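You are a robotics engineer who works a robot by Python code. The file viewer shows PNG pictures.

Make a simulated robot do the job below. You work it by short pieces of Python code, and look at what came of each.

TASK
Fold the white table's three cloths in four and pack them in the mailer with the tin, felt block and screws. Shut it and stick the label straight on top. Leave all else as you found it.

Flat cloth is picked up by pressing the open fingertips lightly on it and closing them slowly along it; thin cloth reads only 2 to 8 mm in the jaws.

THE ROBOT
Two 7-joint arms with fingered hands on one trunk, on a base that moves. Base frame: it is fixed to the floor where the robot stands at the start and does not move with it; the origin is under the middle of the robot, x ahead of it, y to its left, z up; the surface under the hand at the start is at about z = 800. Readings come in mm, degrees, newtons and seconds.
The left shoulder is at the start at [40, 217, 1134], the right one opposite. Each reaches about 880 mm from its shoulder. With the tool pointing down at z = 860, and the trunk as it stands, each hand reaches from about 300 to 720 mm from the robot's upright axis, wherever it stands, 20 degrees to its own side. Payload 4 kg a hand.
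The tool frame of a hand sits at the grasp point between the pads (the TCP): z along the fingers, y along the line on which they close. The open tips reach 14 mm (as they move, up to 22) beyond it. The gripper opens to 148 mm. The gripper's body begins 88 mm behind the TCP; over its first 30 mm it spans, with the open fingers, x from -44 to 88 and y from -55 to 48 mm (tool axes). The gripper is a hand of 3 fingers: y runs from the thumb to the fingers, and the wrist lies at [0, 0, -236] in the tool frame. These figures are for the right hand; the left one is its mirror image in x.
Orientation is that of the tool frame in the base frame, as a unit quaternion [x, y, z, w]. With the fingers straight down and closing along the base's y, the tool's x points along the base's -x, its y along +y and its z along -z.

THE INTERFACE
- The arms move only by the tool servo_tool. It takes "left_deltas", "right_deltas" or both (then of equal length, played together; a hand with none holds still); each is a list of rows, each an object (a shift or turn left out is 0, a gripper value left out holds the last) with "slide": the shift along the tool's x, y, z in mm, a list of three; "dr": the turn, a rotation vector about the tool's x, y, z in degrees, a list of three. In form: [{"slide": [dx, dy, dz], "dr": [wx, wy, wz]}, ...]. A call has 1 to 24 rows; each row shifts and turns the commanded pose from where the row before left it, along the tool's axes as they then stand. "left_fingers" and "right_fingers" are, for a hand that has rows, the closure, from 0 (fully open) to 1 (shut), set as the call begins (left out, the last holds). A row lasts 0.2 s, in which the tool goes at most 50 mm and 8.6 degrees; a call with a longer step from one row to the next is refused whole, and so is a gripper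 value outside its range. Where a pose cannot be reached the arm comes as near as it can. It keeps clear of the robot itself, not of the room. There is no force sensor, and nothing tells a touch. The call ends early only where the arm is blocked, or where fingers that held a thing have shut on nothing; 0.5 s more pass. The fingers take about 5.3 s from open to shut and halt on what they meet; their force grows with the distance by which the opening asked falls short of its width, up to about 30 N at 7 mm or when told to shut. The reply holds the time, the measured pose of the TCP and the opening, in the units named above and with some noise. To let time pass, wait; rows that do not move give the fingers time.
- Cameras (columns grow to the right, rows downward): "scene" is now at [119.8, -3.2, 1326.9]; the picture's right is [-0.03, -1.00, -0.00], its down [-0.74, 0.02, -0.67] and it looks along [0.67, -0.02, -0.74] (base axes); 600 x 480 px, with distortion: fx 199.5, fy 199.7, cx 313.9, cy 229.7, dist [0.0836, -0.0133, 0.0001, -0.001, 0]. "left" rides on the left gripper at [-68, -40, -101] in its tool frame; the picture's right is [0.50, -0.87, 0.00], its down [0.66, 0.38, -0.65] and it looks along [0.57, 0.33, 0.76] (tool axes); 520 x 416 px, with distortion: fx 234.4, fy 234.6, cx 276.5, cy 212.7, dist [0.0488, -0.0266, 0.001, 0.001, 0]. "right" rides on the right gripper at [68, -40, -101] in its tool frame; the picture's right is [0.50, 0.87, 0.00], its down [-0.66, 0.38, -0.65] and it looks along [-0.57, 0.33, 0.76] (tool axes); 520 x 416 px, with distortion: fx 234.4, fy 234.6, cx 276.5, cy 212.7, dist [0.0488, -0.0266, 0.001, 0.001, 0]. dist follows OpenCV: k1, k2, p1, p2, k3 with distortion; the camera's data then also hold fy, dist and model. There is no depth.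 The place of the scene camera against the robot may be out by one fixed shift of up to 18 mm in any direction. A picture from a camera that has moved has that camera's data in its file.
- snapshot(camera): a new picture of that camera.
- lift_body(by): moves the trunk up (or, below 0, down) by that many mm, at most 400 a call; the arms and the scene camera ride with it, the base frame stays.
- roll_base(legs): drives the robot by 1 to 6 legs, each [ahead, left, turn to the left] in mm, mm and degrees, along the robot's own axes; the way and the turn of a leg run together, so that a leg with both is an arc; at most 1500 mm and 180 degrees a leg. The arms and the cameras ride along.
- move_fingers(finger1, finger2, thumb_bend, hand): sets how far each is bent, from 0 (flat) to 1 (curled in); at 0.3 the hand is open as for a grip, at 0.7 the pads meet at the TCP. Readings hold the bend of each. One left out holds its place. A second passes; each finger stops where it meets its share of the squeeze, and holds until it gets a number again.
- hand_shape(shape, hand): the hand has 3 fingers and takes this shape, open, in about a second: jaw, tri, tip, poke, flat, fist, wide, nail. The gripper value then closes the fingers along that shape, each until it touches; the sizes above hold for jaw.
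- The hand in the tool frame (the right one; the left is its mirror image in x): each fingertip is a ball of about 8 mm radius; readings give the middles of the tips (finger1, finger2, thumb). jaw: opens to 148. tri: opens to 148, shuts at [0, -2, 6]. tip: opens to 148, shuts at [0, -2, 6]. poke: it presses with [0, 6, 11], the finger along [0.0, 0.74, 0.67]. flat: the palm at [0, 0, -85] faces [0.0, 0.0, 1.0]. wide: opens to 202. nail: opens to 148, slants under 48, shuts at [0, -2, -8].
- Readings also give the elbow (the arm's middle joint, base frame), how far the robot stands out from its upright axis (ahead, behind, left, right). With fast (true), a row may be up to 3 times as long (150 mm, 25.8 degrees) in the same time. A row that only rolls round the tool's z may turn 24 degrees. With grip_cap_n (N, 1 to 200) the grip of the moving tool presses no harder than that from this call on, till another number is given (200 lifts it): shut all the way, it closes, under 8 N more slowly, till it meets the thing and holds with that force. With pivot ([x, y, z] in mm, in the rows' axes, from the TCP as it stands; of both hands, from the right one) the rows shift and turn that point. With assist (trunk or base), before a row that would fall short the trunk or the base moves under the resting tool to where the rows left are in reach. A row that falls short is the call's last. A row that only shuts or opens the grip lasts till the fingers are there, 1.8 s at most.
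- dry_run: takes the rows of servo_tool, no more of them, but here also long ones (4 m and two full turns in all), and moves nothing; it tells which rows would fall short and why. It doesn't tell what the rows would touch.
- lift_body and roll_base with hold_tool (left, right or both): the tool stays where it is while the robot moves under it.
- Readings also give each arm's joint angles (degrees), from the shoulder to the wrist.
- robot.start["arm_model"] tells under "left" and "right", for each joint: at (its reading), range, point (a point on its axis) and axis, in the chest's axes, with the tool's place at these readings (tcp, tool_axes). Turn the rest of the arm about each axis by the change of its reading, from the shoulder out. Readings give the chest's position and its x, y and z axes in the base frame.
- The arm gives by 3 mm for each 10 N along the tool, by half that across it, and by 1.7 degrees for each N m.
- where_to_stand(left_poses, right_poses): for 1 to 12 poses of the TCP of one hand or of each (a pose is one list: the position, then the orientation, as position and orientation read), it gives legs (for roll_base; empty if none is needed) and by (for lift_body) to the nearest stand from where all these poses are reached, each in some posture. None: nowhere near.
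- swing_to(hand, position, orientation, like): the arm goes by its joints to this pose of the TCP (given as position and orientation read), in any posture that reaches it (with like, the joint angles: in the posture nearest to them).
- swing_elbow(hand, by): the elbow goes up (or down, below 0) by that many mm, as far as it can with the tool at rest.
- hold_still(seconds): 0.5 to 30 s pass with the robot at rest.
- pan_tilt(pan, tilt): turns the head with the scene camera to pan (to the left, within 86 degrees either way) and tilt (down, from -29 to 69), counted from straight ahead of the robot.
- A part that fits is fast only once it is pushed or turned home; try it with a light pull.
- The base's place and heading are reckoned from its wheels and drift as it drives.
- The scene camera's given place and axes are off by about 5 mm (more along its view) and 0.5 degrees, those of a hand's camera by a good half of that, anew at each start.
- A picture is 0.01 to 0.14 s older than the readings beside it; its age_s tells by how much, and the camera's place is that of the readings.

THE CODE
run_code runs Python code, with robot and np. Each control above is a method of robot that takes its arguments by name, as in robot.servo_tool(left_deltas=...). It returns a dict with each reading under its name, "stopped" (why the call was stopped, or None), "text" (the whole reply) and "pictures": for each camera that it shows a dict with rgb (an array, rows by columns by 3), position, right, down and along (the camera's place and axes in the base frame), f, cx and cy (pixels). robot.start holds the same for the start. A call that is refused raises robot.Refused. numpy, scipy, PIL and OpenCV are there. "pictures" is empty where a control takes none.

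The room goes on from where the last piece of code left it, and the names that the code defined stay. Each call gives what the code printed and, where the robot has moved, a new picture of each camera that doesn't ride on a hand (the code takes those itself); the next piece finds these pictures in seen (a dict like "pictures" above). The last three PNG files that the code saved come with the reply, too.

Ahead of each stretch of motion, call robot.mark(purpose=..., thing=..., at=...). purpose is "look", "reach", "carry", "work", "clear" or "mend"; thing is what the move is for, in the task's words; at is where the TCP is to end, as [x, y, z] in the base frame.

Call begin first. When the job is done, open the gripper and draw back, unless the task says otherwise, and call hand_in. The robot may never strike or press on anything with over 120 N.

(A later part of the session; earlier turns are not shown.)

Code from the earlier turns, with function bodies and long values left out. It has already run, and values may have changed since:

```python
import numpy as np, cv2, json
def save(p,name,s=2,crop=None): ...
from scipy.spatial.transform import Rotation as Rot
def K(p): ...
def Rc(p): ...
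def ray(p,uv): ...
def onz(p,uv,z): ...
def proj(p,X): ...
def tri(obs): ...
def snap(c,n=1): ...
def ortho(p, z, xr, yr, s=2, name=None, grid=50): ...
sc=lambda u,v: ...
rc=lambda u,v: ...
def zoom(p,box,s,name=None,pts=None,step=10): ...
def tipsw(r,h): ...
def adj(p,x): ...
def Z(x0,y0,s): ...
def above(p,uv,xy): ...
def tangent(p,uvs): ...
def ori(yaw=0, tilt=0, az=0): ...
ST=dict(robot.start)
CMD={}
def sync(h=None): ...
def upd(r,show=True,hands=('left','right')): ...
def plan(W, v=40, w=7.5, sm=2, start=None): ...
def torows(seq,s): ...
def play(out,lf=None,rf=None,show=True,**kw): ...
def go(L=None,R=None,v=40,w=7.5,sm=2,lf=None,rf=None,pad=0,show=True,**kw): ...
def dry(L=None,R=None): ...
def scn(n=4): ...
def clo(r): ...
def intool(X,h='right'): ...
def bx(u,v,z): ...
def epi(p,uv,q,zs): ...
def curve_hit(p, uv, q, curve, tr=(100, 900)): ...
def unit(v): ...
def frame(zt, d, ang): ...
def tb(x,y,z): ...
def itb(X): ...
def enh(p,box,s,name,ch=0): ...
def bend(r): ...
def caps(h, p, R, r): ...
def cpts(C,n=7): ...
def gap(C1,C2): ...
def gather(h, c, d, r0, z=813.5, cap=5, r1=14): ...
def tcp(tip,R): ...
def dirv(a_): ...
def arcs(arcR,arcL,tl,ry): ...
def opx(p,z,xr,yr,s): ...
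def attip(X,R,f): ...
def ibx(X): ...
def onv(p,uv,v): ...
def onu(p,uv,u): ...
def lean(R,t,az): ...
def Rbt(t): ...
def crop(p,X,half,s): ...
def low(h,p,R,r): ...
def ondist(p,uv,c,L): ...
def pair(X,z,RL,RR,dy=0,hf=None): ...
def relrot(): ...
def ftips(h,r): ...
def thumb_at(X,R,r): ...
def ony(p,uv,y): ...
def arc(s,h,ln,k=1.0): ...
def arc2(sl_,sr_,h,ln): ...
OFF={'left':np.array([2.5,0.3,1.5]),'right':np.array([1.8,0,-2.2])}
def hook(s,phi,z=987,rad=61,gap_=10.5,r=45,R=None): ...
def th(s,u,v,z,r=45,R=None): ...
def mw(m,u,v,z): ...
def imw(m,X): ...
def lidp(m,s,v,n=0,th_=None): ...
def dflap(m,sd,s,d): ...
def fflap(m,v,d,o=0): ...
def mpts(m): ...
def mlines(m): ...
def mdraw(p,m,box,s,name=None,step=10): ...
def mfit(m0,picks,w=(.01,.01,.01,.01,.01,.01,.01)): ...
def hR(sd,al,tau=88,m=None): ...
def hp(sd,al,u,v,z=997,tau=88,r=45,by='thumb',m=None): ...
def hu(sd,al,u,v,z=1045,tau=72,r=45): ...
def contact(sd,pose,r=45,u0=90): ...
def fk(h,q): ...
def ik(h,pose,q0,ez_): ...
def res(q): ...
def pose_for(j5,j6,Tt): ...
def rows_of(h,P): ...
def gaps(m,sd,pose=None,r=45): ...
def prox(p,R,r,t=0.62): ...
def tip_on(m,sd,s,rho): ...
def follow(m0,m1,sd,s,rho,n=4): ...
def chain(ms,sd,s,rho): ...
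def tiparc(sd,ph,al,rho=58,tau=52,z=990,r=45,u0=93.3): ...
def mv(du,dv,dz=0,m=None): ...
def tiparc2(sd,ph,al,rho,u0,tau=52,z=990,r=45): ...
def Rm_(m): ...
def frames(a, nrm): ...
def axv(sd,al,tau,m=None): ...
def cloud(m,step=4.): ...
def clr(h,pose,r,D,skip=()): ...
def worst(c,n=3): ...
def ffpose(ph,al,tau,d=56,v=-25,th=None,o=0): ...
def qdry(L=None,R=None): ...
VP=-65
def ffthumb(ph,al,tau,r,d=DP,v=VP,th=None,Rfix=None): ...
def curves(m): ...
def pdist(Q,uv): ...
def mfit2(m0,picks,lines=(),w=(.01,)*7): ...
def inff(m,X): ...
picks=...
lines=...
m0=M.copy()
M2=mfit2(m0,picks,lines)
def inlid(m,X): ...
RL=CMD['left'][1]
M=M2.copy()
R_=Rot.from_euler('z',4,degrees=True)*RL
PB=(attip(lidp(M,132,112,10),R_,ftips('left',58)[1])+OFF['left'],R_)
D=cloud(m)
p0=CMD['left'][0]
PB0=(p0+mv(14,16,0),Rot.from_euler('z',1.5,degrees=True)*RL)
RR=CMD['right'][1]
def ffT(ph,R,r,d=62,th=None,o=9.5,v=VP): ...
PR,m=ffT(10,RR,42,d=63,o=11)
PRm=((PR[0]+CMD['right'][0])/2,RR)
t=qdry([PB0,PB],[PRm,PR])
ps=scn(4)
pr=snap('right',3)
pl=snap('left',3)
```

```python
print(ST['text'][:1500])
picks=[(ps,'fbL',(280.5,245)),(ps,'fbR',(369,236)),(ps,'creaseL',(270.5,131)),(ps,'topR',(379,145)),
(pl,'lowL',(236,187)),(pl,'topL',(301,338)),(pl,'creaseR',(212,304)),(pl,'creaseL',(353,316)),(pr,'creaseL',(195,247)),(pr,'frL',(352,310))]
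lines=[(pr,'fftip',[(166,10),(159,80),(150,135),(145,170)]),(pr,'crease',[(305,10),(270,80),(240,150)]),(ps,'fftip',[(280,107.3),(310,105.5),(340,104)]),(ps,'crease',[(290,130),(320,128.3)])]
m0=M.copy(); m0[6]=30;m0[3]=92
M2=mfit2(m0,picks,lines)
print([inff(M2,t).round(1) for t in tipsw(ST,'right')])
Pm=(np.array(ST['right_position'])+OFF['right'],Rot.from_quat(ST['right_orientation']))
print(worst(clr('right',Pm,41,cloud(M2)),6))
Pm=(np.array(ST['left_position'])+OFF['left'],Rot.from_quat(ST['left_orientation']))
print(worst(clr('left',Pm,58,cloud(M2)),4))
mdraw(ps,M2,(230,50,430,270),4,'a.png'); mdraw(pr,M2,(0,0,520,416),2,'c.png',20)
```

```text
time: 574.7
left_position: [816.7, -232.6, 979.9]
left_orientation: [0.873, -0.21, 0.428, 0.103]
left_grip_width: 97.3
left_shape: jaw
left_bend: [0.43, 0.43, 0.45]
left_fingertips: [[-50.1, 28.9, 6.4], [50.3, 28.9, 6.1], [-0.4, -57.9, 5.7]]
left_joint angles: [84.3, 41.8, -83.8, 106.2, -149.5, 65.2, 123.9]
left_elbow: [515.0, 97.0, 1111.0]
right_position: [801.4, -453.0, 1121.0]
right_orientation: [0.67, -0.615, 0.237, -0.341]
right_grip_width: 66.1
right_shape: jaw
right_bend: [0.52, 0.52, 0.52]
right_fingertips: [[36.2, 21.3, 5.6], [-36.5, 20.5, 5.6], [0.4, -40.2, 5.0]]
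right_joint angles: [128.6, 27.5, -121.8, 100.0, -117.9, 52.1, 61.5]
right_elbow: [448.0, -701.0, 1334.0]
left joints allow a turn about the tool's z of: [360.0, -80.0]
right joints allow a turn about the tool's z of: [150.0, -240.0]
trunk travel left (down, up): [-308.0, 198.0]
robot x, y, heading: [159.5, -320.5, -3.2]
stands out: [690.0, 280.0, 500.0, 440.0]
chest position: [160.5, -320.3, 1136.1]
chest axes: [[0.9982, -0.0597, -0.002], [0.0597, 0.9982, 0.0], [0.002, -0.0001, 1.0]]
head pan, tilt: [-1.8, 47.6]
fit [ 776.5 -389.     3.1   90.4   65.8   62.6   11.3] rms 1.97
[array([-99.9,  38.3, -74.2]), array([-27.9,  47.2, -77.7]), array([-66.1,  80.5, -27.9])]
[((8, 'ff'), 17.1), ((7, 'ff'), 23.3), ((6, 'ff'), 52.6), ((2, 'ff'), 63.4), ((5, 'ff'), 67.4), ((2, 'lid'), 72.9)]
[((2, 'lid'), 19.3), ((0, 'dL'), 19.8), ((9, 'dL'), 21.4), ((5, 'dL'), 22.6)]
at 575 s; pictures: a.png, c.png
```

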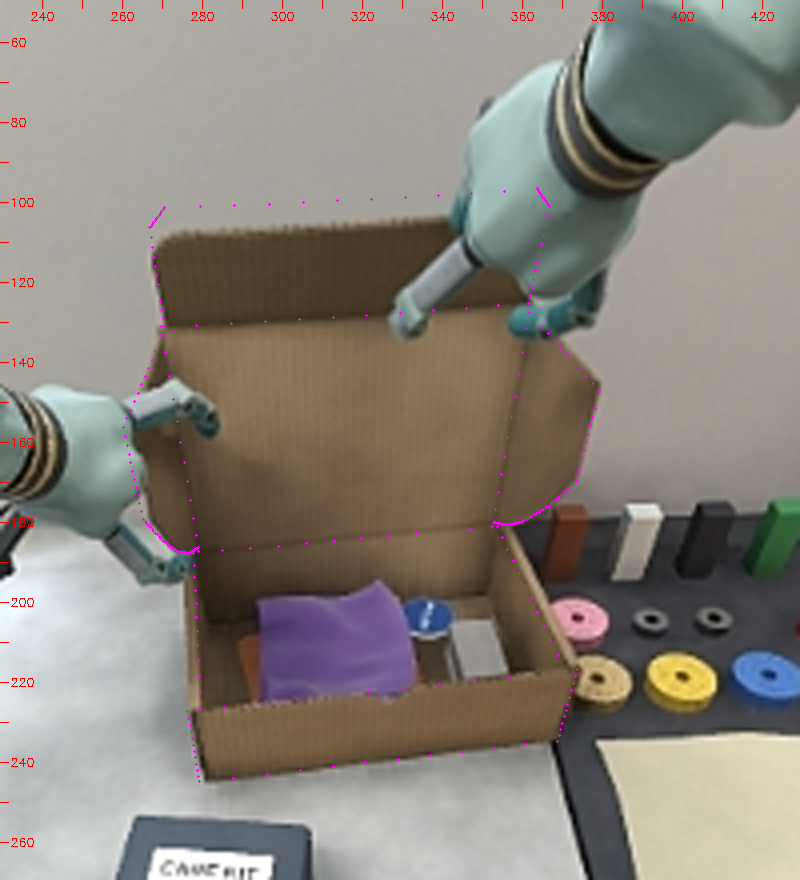

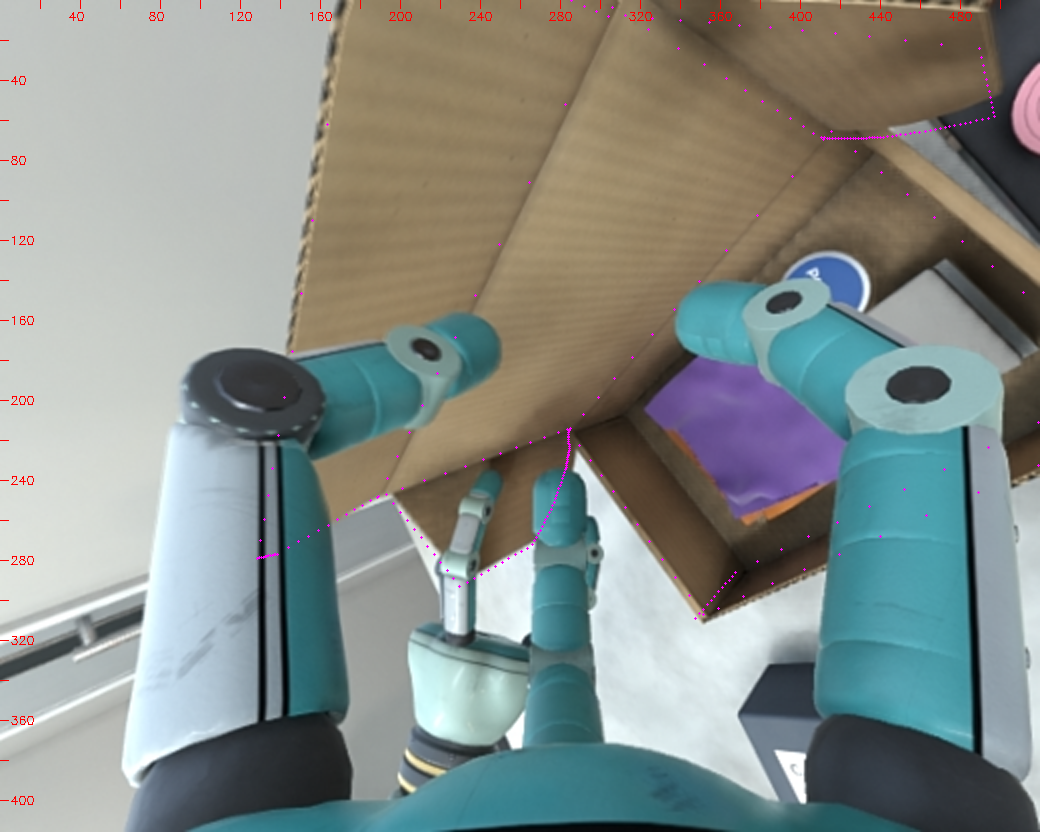

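```python
import time
time.sleep(1.0)
r=robot.snapshot(camera='scene'); print({k:v for k,v in r.items() if k!='pictures'})
ps=scn(4); pr=snap('right',3); pl=snap('left',3)
print(pr['position'], ps.get('age_s'), pr.get('age_s'))
mdraw(ps,M2,(230,0,600,270),3,'a.png'); mdraw(pr,M2,(0,0,520,416),2,'c.png',20)
```

```text
{'stopped': None, 'text': 'taken', 'taken': ''}
[ 766.9 -535.9 1197.9] 0.05 0.025
at 575 s; pictures: a.png, c.png
```

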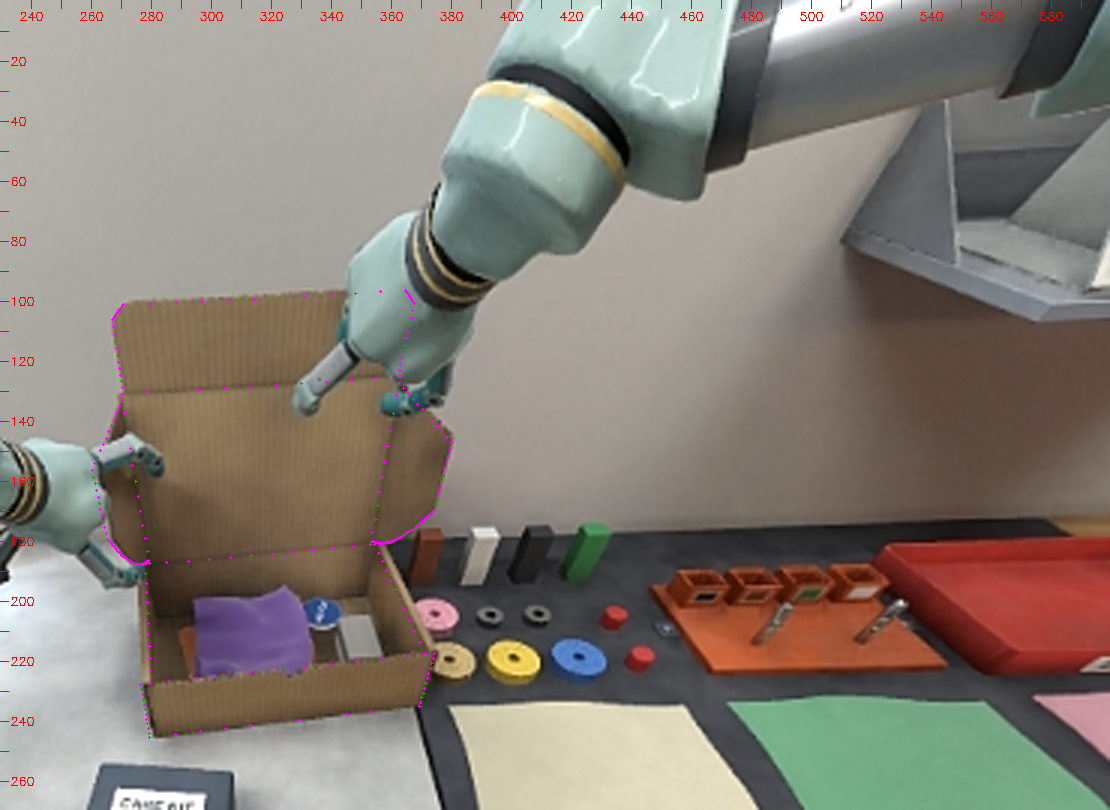

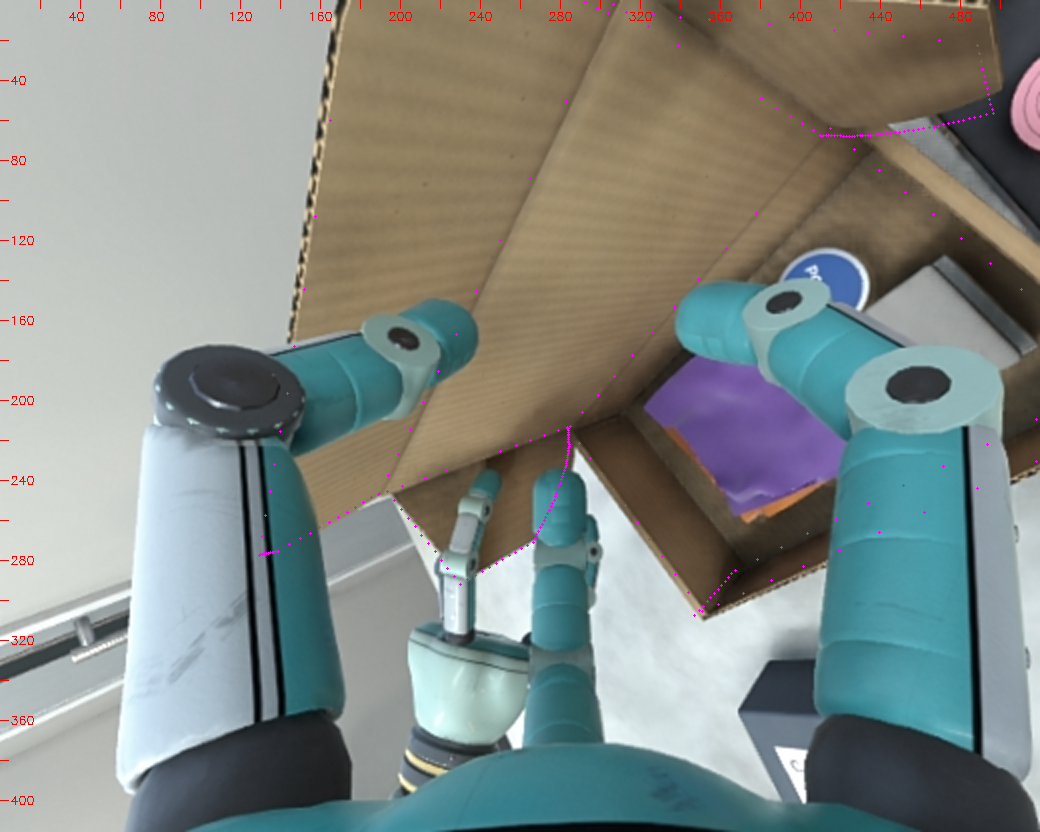

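```python
M=M2.copy()
H=[ffT(11,RR,42,d=d,o=o)[0] for d,o in ((92,-22),(98,-2),(90,15),(72,15),(57,13))]
D=cloud(M)
for P in H: print((P[0]-CMD['right'][0]).round(0),worst(clr('right',P,42,D),2))
t=qdry(R=H); print(t)
if 'fall short' not in t:
    robot.mark(purpose='mend',thing='mailer front flap',at=list(map(float,H[-1][0])))
    go(R=H,v=12,sm=1)
print([inff(M,t).round(1) for t in tipsw(ST,'right')])
ps=scn(4); pr=snap('right',3)
mdraw(ps,M,(230,50,430,270),4,'a.png'); mdraw(pr,M,(0,0,520,416),2,'c.png',20)
```

```text
[ 0.  0. 25.] [((8, 'ff'), 18.8), ((7, 'ff'), 31.5)]
[19.  1. 35.] [((8, 'ff'), 13.8), ((7, 'ff'), 32.8)]
[37.  2. 30.] [((8, 'ff'), 11.1), ((2, 'ff'), 25.2)]
[40.  2. 12.] [((8, 'ff'), 4.3), ((7, 'ff'), 13.7)]
[41.  2. -3.] [((8, 'ff'), 2.2), ((7, 'ff'), 4.1)]
every row is in reach
t=577.7 right p=[843.8, -450.3, 1106.0] err=[0.  2.3 0.7] ang=0.2 w=67.9 bend=[0.52, 0.52, 0.51] q=[124.3, 23.7, -121.6, 88.9, -110.2, 49.9, 52.4] el=[471.0, -679.0, 1319.0]
[array([-99.6,  16.1, -36.1]), array([-27.5,  25. , -39.3]), array([-65.5,  56.3,  13.5])]
at 578 s; pictures: scene, a.png, c.png
```

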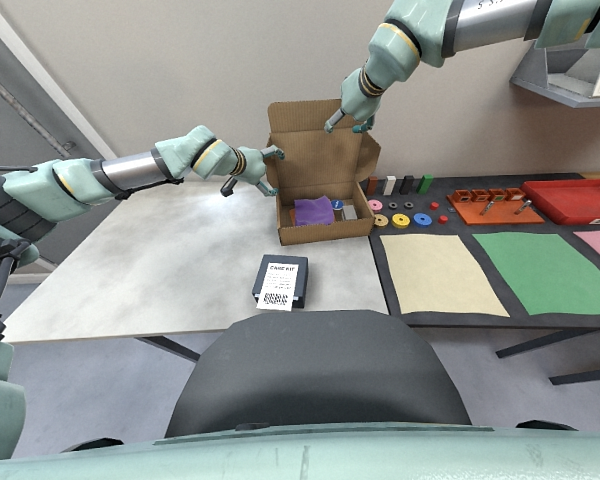

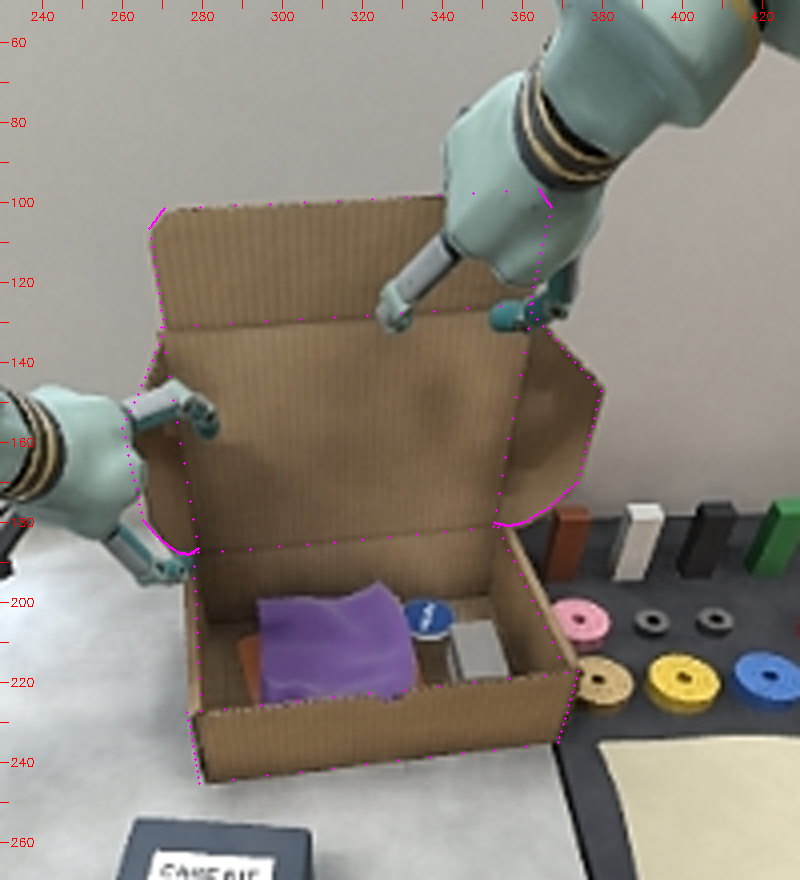

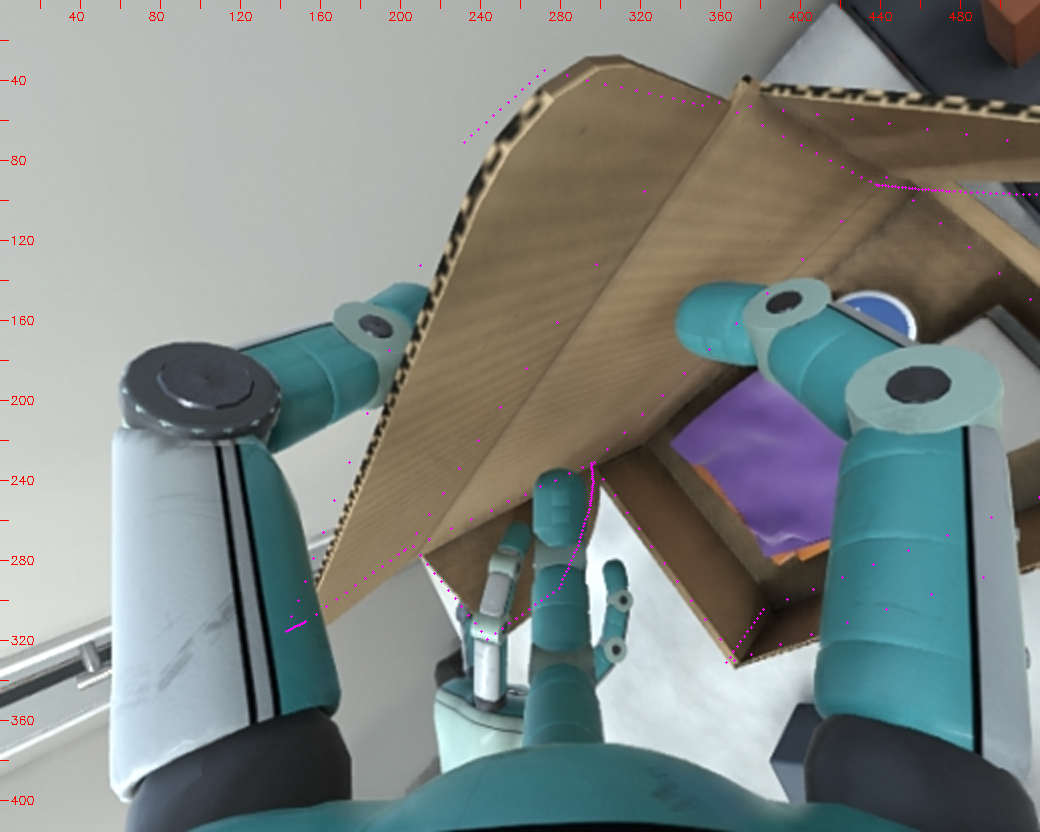

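```python
def segd(a,b,c,d):
    T=np.linspace(0,1,15)[:,None]; Q=a+T*(b-a); t=np.clip((Q-c)@(d-c)/np.sum((d-c)**2),0,1); return np.linalg.norm(Q-c-t[:,None]*(d-c),axis=1).min()
def hh(PL,rl,PR_,rr):
    A=caps('left',PL[0]-OFF['left'],PL[1],rl); B=caps('right',PR_[0]-OFF['right'],PR_[1],rr)
    return min((round(float(segd(a,b,c,d)-r1-r2),1),i,j) for i,(a,b,r1) in enumerate(A) for j,(c,d,r2) in enumerate(B))
q0=ST['right_joint angles']
for v in (15,35,55):
  for al in (-9,-25):
    o=[]
    for ph,tau in ((14,47),(45,47),(70,47),(125,47)):
        Rr=frames(axv(-1,al,tau),mv(1,0,1))
        P,m=ffT(ph,Rr,42,d=58,th=81.5,v=v); q,e,el=ik('right',P,q0,1310)
        o.append((hh(PB,58,P,42),int(q[4]),int(q[3])))
    print(v,al,o)
```

```text
15 -9 [((66.1, 0, 4), -125, 97), ((74.7, 0, 5), -130, 104), ((81.6, 0, 5), -133, 109), ((86.3, 1, 8), -139, 109)]
15 -25 [((73.5, 0, 5), -108, 95), ((82.0, 0, 5), -116, 103), ((88.0, 0, 5), -122, 108), ((86.3, 1, 8), -133, 108)]
35 -9 [((50.2, 0, 5), -125, 95), ((59.9, 0, 5), -130, 103), ((64.9, 9, 4), -134, 107), ((68.2, 1, 8), -139, 108)]
35 -25 [((58.1, 0, 5), -110, 95), ((67.6, 0, 5), -117, 102), ((71.9, 9, 4), -123, 107), ((68.2, 1, 8), -133, 107)]
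55 -9 [((36.3, 0, 5), -126, 94), ((45.6, 0, 5), -130, 102), ((45.1, 9, 4), -134, 106), ((50.5, 1, 8), -138, 106)]
55 -25 [((45.0, 0, 5), -111, 94), ((53.4, 0, 5), -118, 102), ((52.4, 9, 4), -124, 106), ((50.5, 1, 8), -133, 106)]
at 578 s; pictures: none, as the robot has not moved
```

```python
VP=68
Rr=frames(axv(-1,-12,48),mv(1,0,1))
S=[ffT(11,RR,42,d=59,o=17,v=-50)[0],ffT(11,Rr,42,d=59,o=17,v=VP-12)[0],ffT(11,Rr,42,d=58,o=11,v=VP)[0]]
Dv=[ffT(ph,Rr,42,d=58,th=th,v=VP) for ph,th in ((14,85),(18,81.5),(32,81.5),(46,81.5),(58,81.5),(70,81.5))]
for P,m in Dv: print(m[6],worst(clr('right',P,42,cloud(m),skip=[(8,'ff')]),2),hh(PB,58,P,42),worst(clr('left',PB,58,cloud(m),skip=[(2,'lid'),(1,'lid')]),1))
t=qdry(R=S+[P for P,_ in Dv]); print(t)
if 'fall short' not in t:
    robot.mark(purpose='work',thing='mailer front flap',at=list(map(float,Dv[-1][0][0])))
    go(R=S,v=24,sm=1)
    go(R=[P for P,_ in Dv],v=9)
m=Dv[-1][1]
ps=scn(4); pr=snap('right',3); pl=snap('left',3)
mdraw(ps,m,(230,50,430,270),4,'a.png'); mdraw(pl,m,(0,0,520,416),2,'b.png',20); mdraw(pr,m,(0,0,520,416),2,'c.png',20)
```

```text
14.0 [((7, 'ff'), 3.5), ((6, 'ff'), 22.6)] (25.3, 0, 5) [((9, 'dL'), 15.0)]
18.0 [((7, 'ff'), 6.0), ((6, 'ff'), 24.5)] (29.9, 0, 5) [((9, 'dL'), 11.5)]
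32.0 [((7, 'ff'), 10.6), ((6, 'ff'), 28.7)] (33.4, 0, 5) [((9, 'dL'), 11.5)]
46.0 [((7, 'ff'), 14.7), ((6, 'ff'), 33.5)] (34.4, 9, 4) [((9, 'dL'), 11.5)]
58.0 [((7, 'ff'), 17.5), ((6, 'ff'), 37.8)] (33.1, 9, 4) [((9, 'dL'), 11.5)]
70.0 [((7, 'ff'), 19.3), ((5, 'ff'), 35.4)] (33.1, 9, 4) [((9, 'dL'), 11.5)]
every row is in reach
t=579.7 right p=[834.5, -317.7, 1105.4] err=[-0.5  3.2  0. ] ang=0.2 w=67.9 bend=[0.52, 0.52, 0.51] q=[123.1, 8.2, -118.6, 83.9, -113.4, 52.9, 62.9] el=[497.0, -583.0, 1326.0]
t=583.0 right p=[751.1, -321.4, 1068.5] err=[0.3 4.1 3.3] ang=0.4 w=67.5 bend=[0.52, 0.52, 0.52] q=[126.3, 11.9, -120.1, 107.2, -131.5, 58.4, 86.0] el=[483.0, -606.0, 1340.0]
at 583 s; pictures: scene, a.png, b.png, c.png
```

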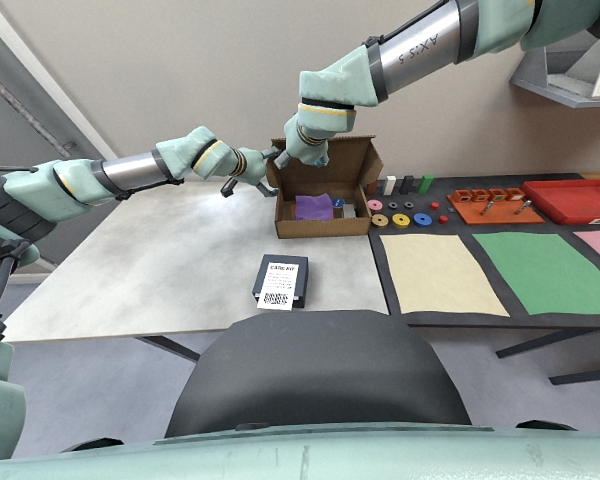

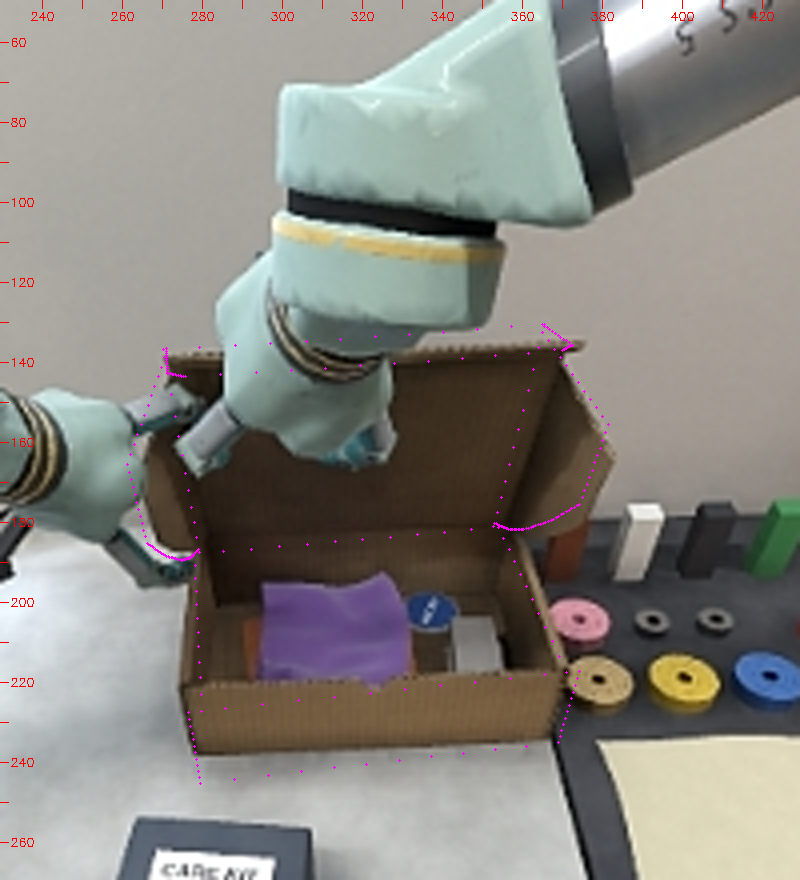

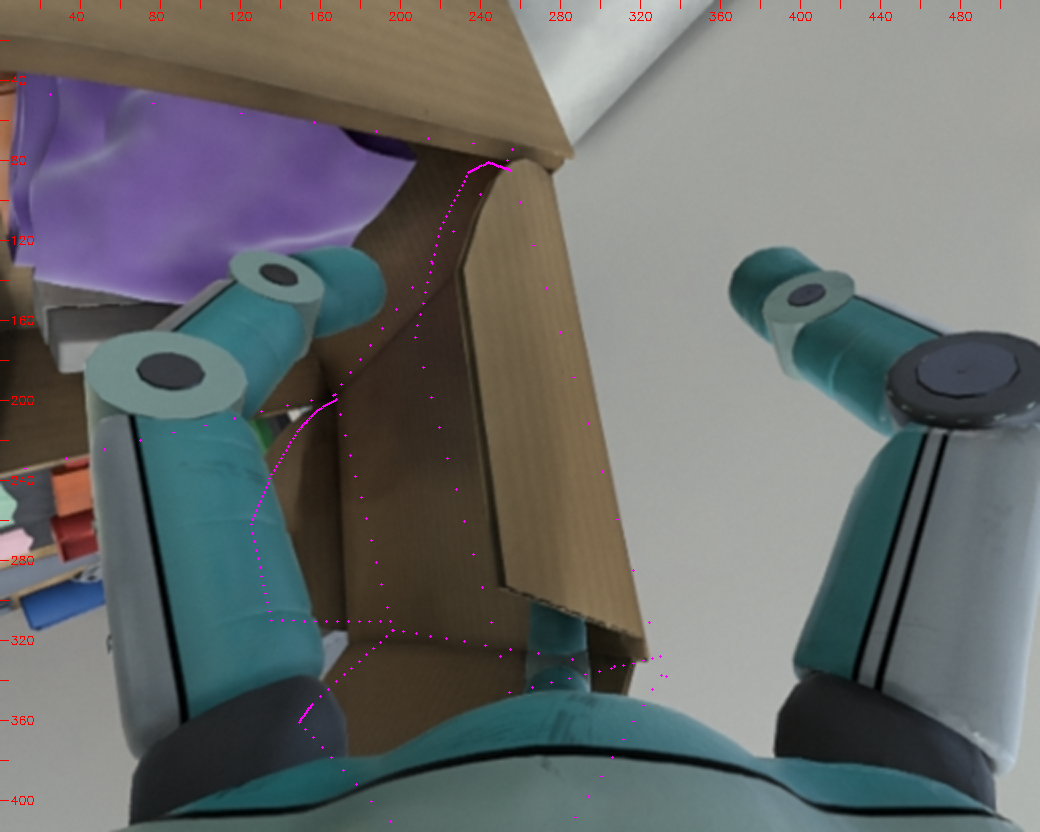

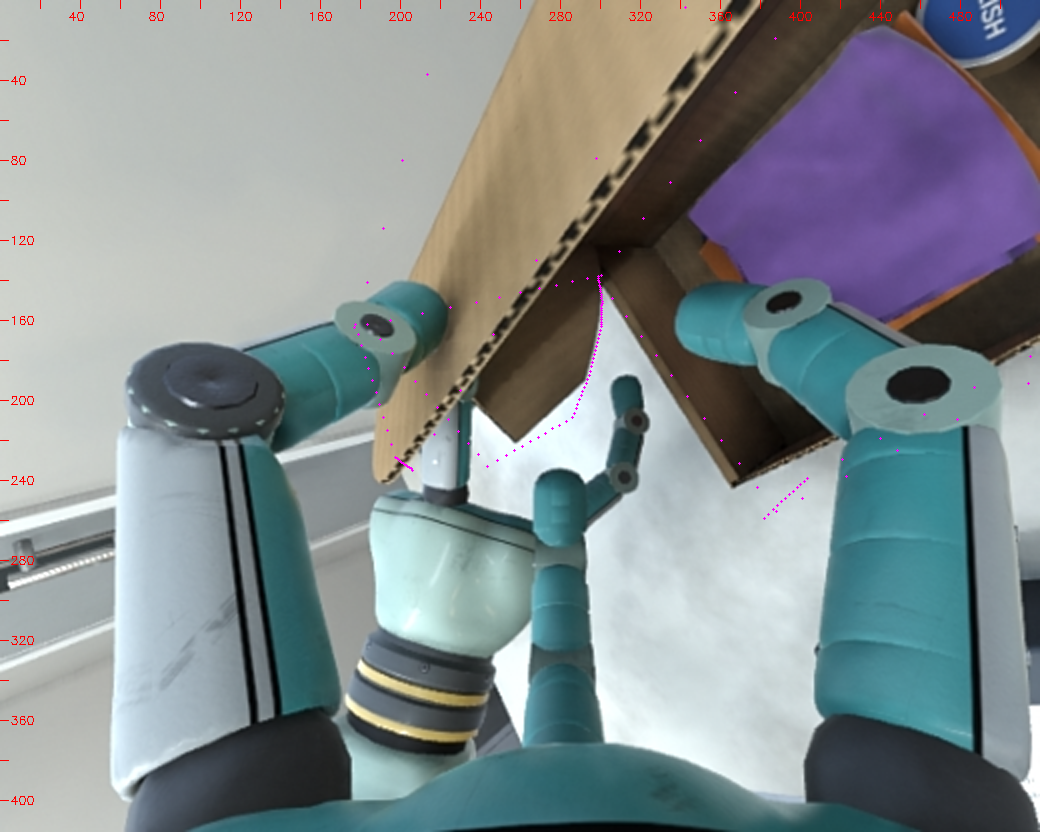

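```python
picks=[(ps,'fbL',(277.5,238)),(ps,'fbR',(367,235)),(ps,'topR',(383,163)),(ps,'frL',(278,221)),
(pl,'lowL',(229,135)),(pl,'topL',(249,293)),(pl,'creaseR',(176,322)),(pl,'creaseL',(318,330)),(pr,'topL',(257,221)),(pr,'frL',(375,236))]
lines=[(pr,'fftip',[(360,17),(320,68),(280,122),(240,180),(210,222)]),(pr,'crease',[(265,3),(235,70),(207,135)]),(ps,'fftip',[(280,138),(340,136.7),(360,136)]),(pl,'rimoutL',[(20,17),(140,44),(260,73)]),(ps,'frim',[(300,220),(350,218.3)]),(ps,'hinge',[(320,183.5),(345,182.5)])]
m0=M.copy(); m0[[0,2,3,6]]=[792,-2,73,50]
M2=mfit2(m0,picks,lines)
print([inff(M2,t).round(1) for t in tipsw(ST,'right')]); print([inlid(M2,t).round(1) for t in tipsw(ST,'left')])
print(worst(clr('left',PB,58,cloud(M2)),4))
mdraw(ps,M2,(230,50,430,270),4,'a.png'); mdraw(pl,M2,(0,0,520,416),2,'b.png',20); mdraw(pr,M2,(0,0,520,416),2,'c.png',20)
```

```text
fit [ 791.  -390.9   -1.9   71.6   64.9   61.1   46.6] rms 1.57
[array([ 33. ,  63.5, -51. ]), array([103.8,  79.6, -49. ]), array([71.2, 52.5,  9.4])]
[array([ 80. , 144.8,  88.3]), array([137. , 118.6,  10.9]), array([ 97.3, 209.8,  14.3])]
[((2, 'lid'), 1.8), ((1, 'lid'), 1.8), ((0, 'ff'), 9.5), ((1, 'ff'), 10.5)]
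at 583 s; pictures: a.png, b.png, c.png
```

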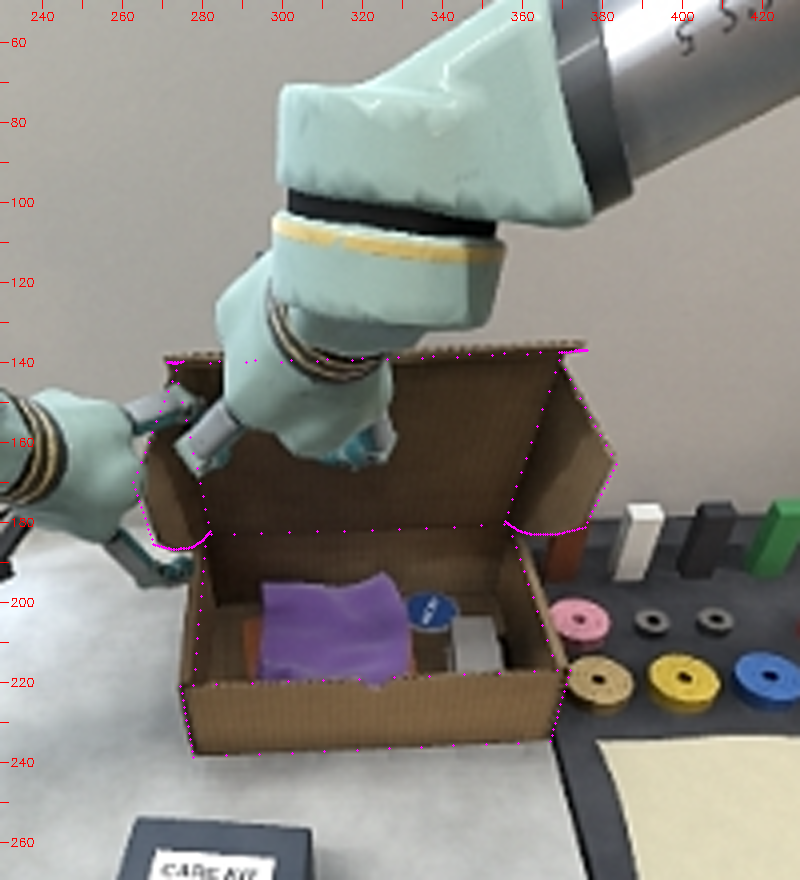

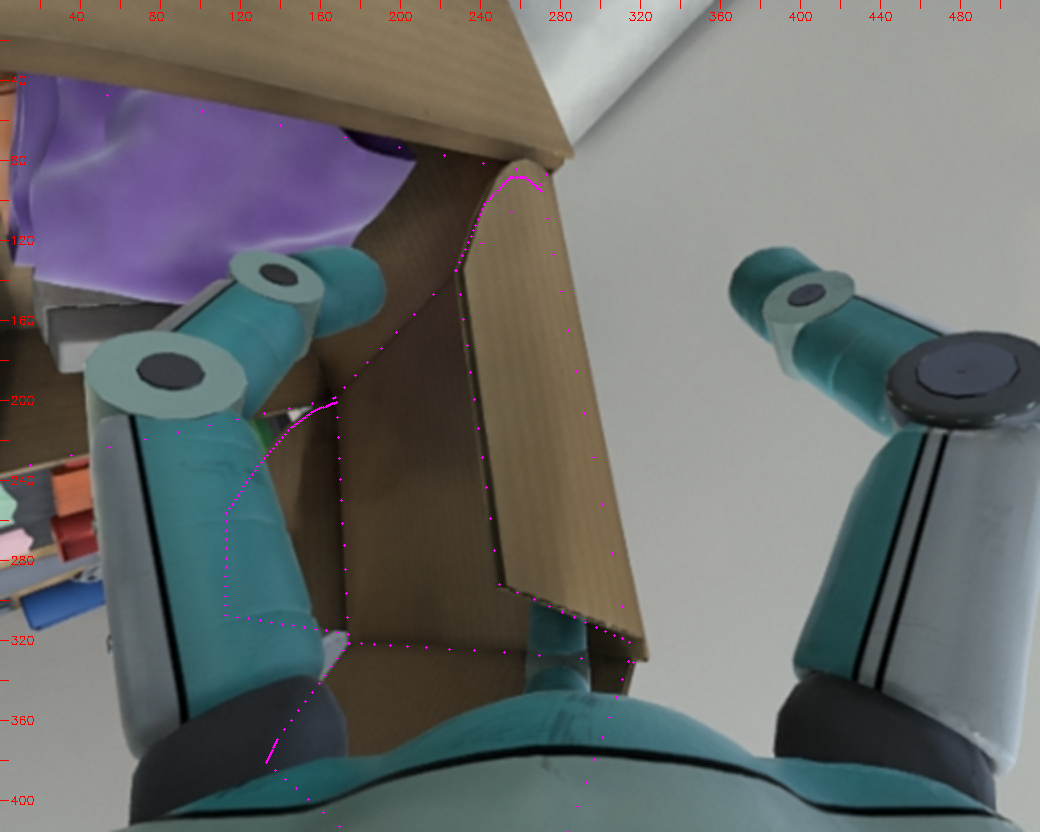

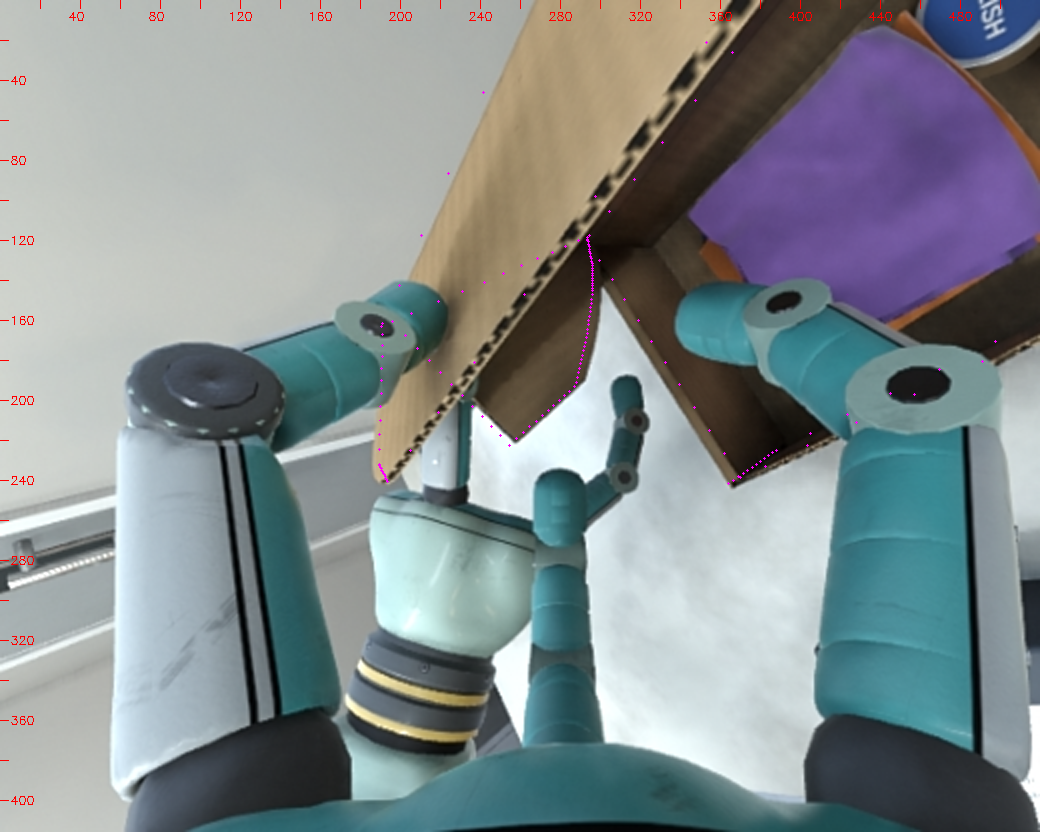

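```python
M=M2.copy(); M[4]=62
RLb=Rot.from_euler('z',-2,degrees=True)*PB[1]
def back(th,s=136,v=117):
    return (attip(lidp(M,s,v,10,th),RLb,ftips('left',58)[1])+OFF['left'],RLb)
W=[(34,72),(32,82),(32,92)]
Ls=[back(th) for ph,th in W]; Rs=[ffT(ph,Rr,42,d=57,th=th,v=66) for ph,th in W]
Dv=[ffT(ph,Rr,42,d=d,th=92,v=66) for ph,d in ((46,57),(61,56),(76,55))]
for PL_,(P,m) in zip(Ls+[Ls[-1]]*3,Rs+Dv):
    D=cloud(m); print(m[[3,6]],worst(clr('right',P,42,D,skip=[(8,'ff')]),1),hh(PL_,58,P,42),worst(clr('left',PL_,58,D,skip=[(2,'lid'),(1,'lid')]),2))
t=qdry(Ls+[Ls[-1]]*3,[P for P,_ in Rs+Dv]); print(t)
if 'fall short' not in t:
    go(L=Ls,R=[P for P,_ in Rs],v=12,sm=1)
    go(R=[P for P,_ in Dv],v=8)
m=Dv[-1][1]
ps=scn(4); pr=snap('right',3); pl=snap('left',3)
mdraw(ps,m,(230,50,430,270),4,'a.png'); mdraw(pl,m,(0,0,520,416),2,'b.png',20); mdraw(pr,m,(0,0,520,416),2,'c.png',20)
```

```text
[72. 34.] [((7, 'ff'), 14.3)] (41.4, 9, 4) [((0, 'dL'), 10.3), ((1, 'dL'), 11.1)]
[82. 32.] [((7, 'ff'), 10.8)] (38.4, 0, 5) [((2, 'dL'), 11.6), ((0, 'dL'), 12.8)]
[92. 32.] [((7, 'ff'), 7.5)] (29.9, 0, 5) [((5, 'dL'), 11.4), ((9, 'dL'), 11.4)]
[92. 46.] [((7, 'ff'), 12.1)] (33.8, 0, 5) [((5, 'dL'), 11.4), ((9, 'dL'), 11.4)]
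[92. 61.] [((7, 'ff'), 16.1)] (37.9, 0, 5) [((5, 'dL'), 11.4), ((9, 'dL'), 11.4)]
[92. 76.] [((7, 'ff'), 18.8)] (39.3, 9, 4) [((5, 'dL'), 11.4), ((9, 'dL'), 11.4)]
every row is in reach
t=586.4 left p=[868.4, -234.5, 986.9] err=[ 0.6 -0.6 -1. ] ang=0.3 w=99.8 bend=[0.43, 0.43, 0.43] q=[85.0, 37.6, -82.4, 93.0, -140.2, 59.5, 113.5] el=[529.0, 74.0, 1115.0]
t=586.4 right p=[839.7, -329.8, 1100.0] err=[-0.5  2.6 -0.3] ang=0.2 w=67.9 bend=[0.52, 0.52, 0.52] q=[122.6, 9.5, -119.2, 84.2, -113.8, 51.8, 62.5] el=[497.0, -592.0, 1322.0]
t=588.5 right p=[810.8, -328.3, 1073.4] err=[0.6 3.1 2.9] ang=0.4 w=68.6 bend=[0.52, 0.52, 0.51] q=[122.5, 10.9, -120.3, 93.6, -123.7, 53.0, 74.2] el=[497.0, -601.0, 1320.0]
at 589 s; pictures: scene, a.png, b.png, c.png
```

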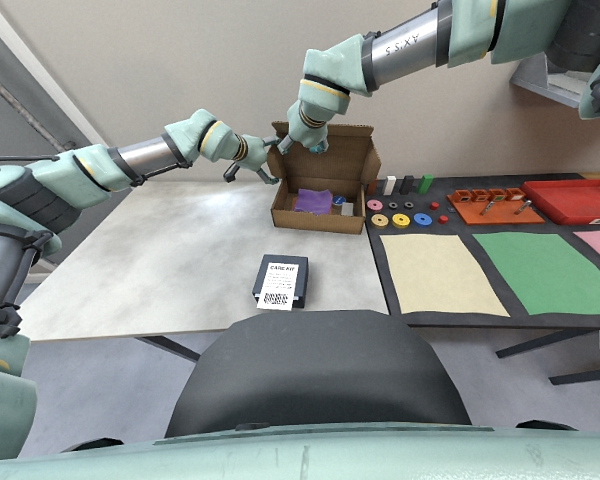

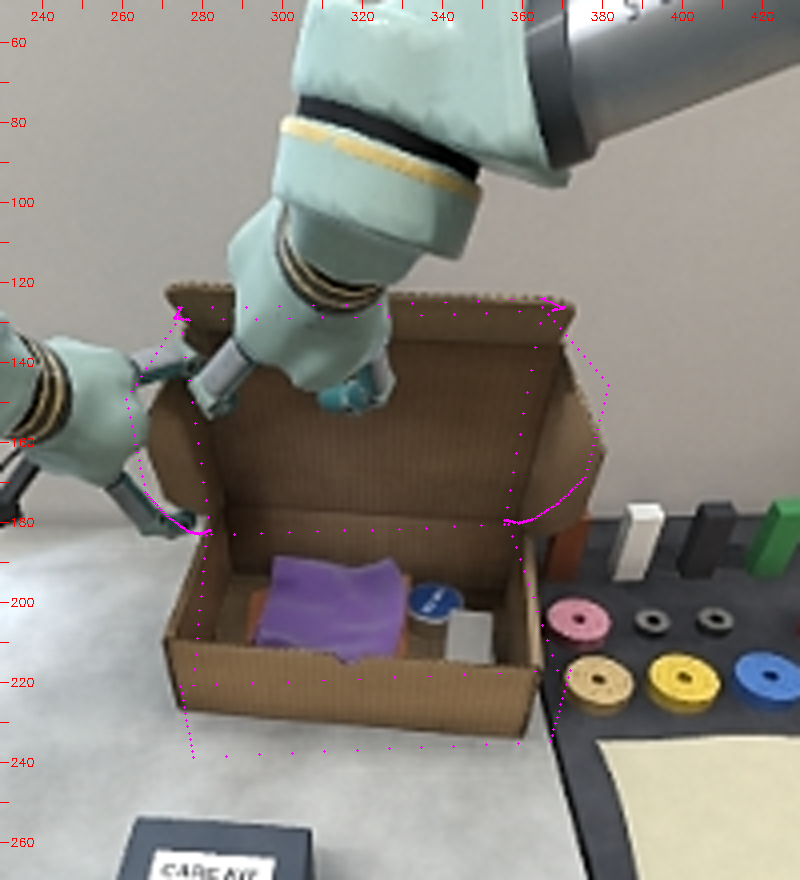

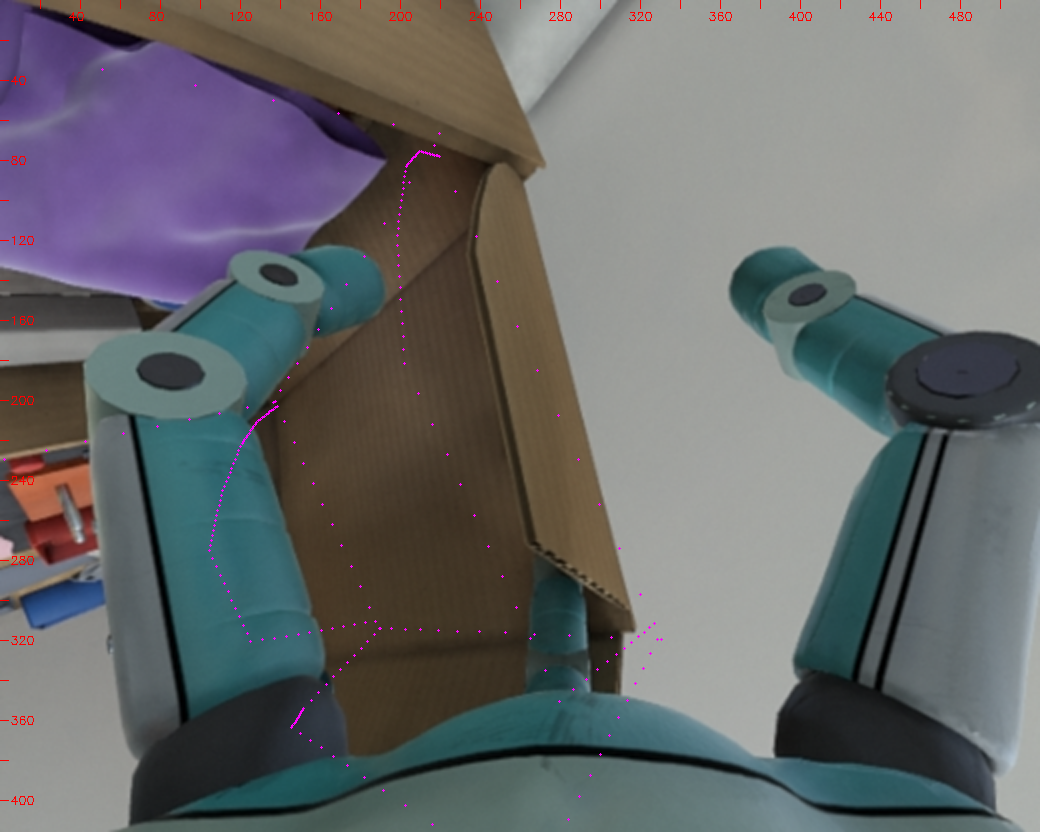

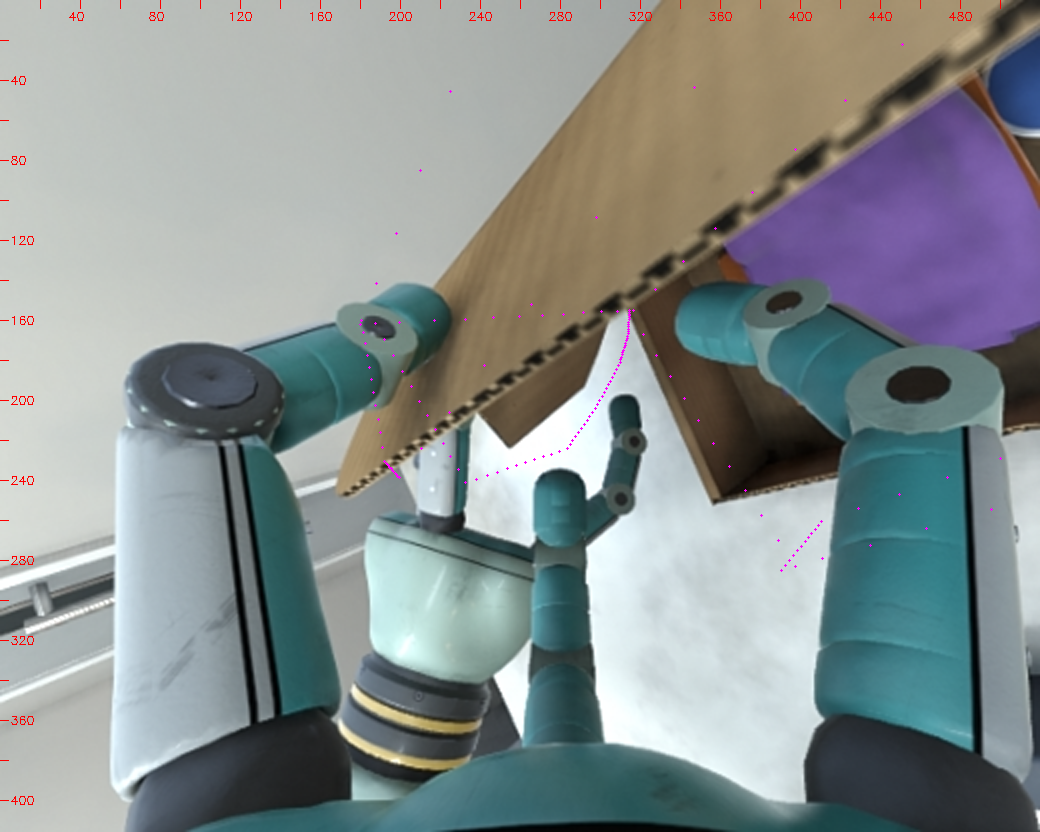

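```python
picks=[(ps,'fbL',(274,226.5)),(ps,'fbR',(361,233.5)),(ps,'topR',(380.5,162)),(ps,'frL',(273.5,209.7)),(ps,'creaseR',(370,135.5)),
(pl,'lowL',(235,125)),(pl,'topL',(264,271)),(pl,'creaseL',(311,316)),(pr,'topL',(254,224)),(pr,'frL',(366,249))]
lines=[(pr,'fftip',[(500,20),(440,61),(360,113),(280,168),(200,224)]),(pr,'crease',[(320,8),(270,70),(220,132)]),(ps,'fftip',[(280,121),(340,123),(360,124)]),(pl,'rimoutL',[(60,6),(160,42),(260,79)]),(ps,'frim',[(300,212),(350,215.5)]),(ps,'hinge',[(300,177),(345,179)]),(ps,'crease',[(335,134.3),(360,135.3)]),(pl,'crease',[(170,329),(240,323)])]
m0=M.copy(); m0[[0,2,3,6]]=[820,-13,75,42]
M2=mfit2(m0,picks,lines)
print([inff(M2,t).round(1) for t in tipsw(ST,'right')]); print([inlid(M2,t).round(1) for t in tipsw(ST,'left')],[imw(M2,t).round(1) for t in tipsw(ST,'left')])
print(worst(clr('left',CMD['left'],58,cloud(M2)),4))
mdraw(ps,M2,(230,50,430,270),4,'a.png'); mdraw(pl,M2,(0,0,520,416),2,'b.png',20); mdraw(pr,M2,(0,0,520,416),2,'c.png',20)
```

```text
fit [ 817.6 -391.8  -12.2   73.5   63.9   63.8   36.3] rms 1.53
[array([ 25.4,  35.2, -47. ]), array([ 92.8,  61. , -56. ]), array([69.9, 43.4, 11.2])]
[array([ 85.6, 144.2,  90.3]), array([142.6, 127.3,  10.8]), array([108.4, 218.2,  27. ])] [array([-17.9, 144.2, 942.4]), array([  42. ,  127.3, 1019.6]), array([ 36.3, 218.2, 982.2])]
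[((2, 'lid'), 2.9), ((1, 'lid'), 2.9), ((2, 'dL'), 4.5), ((1, 'dL'), 7.6)]
at 589 s; pictures: a.png, b.png, c.png
```

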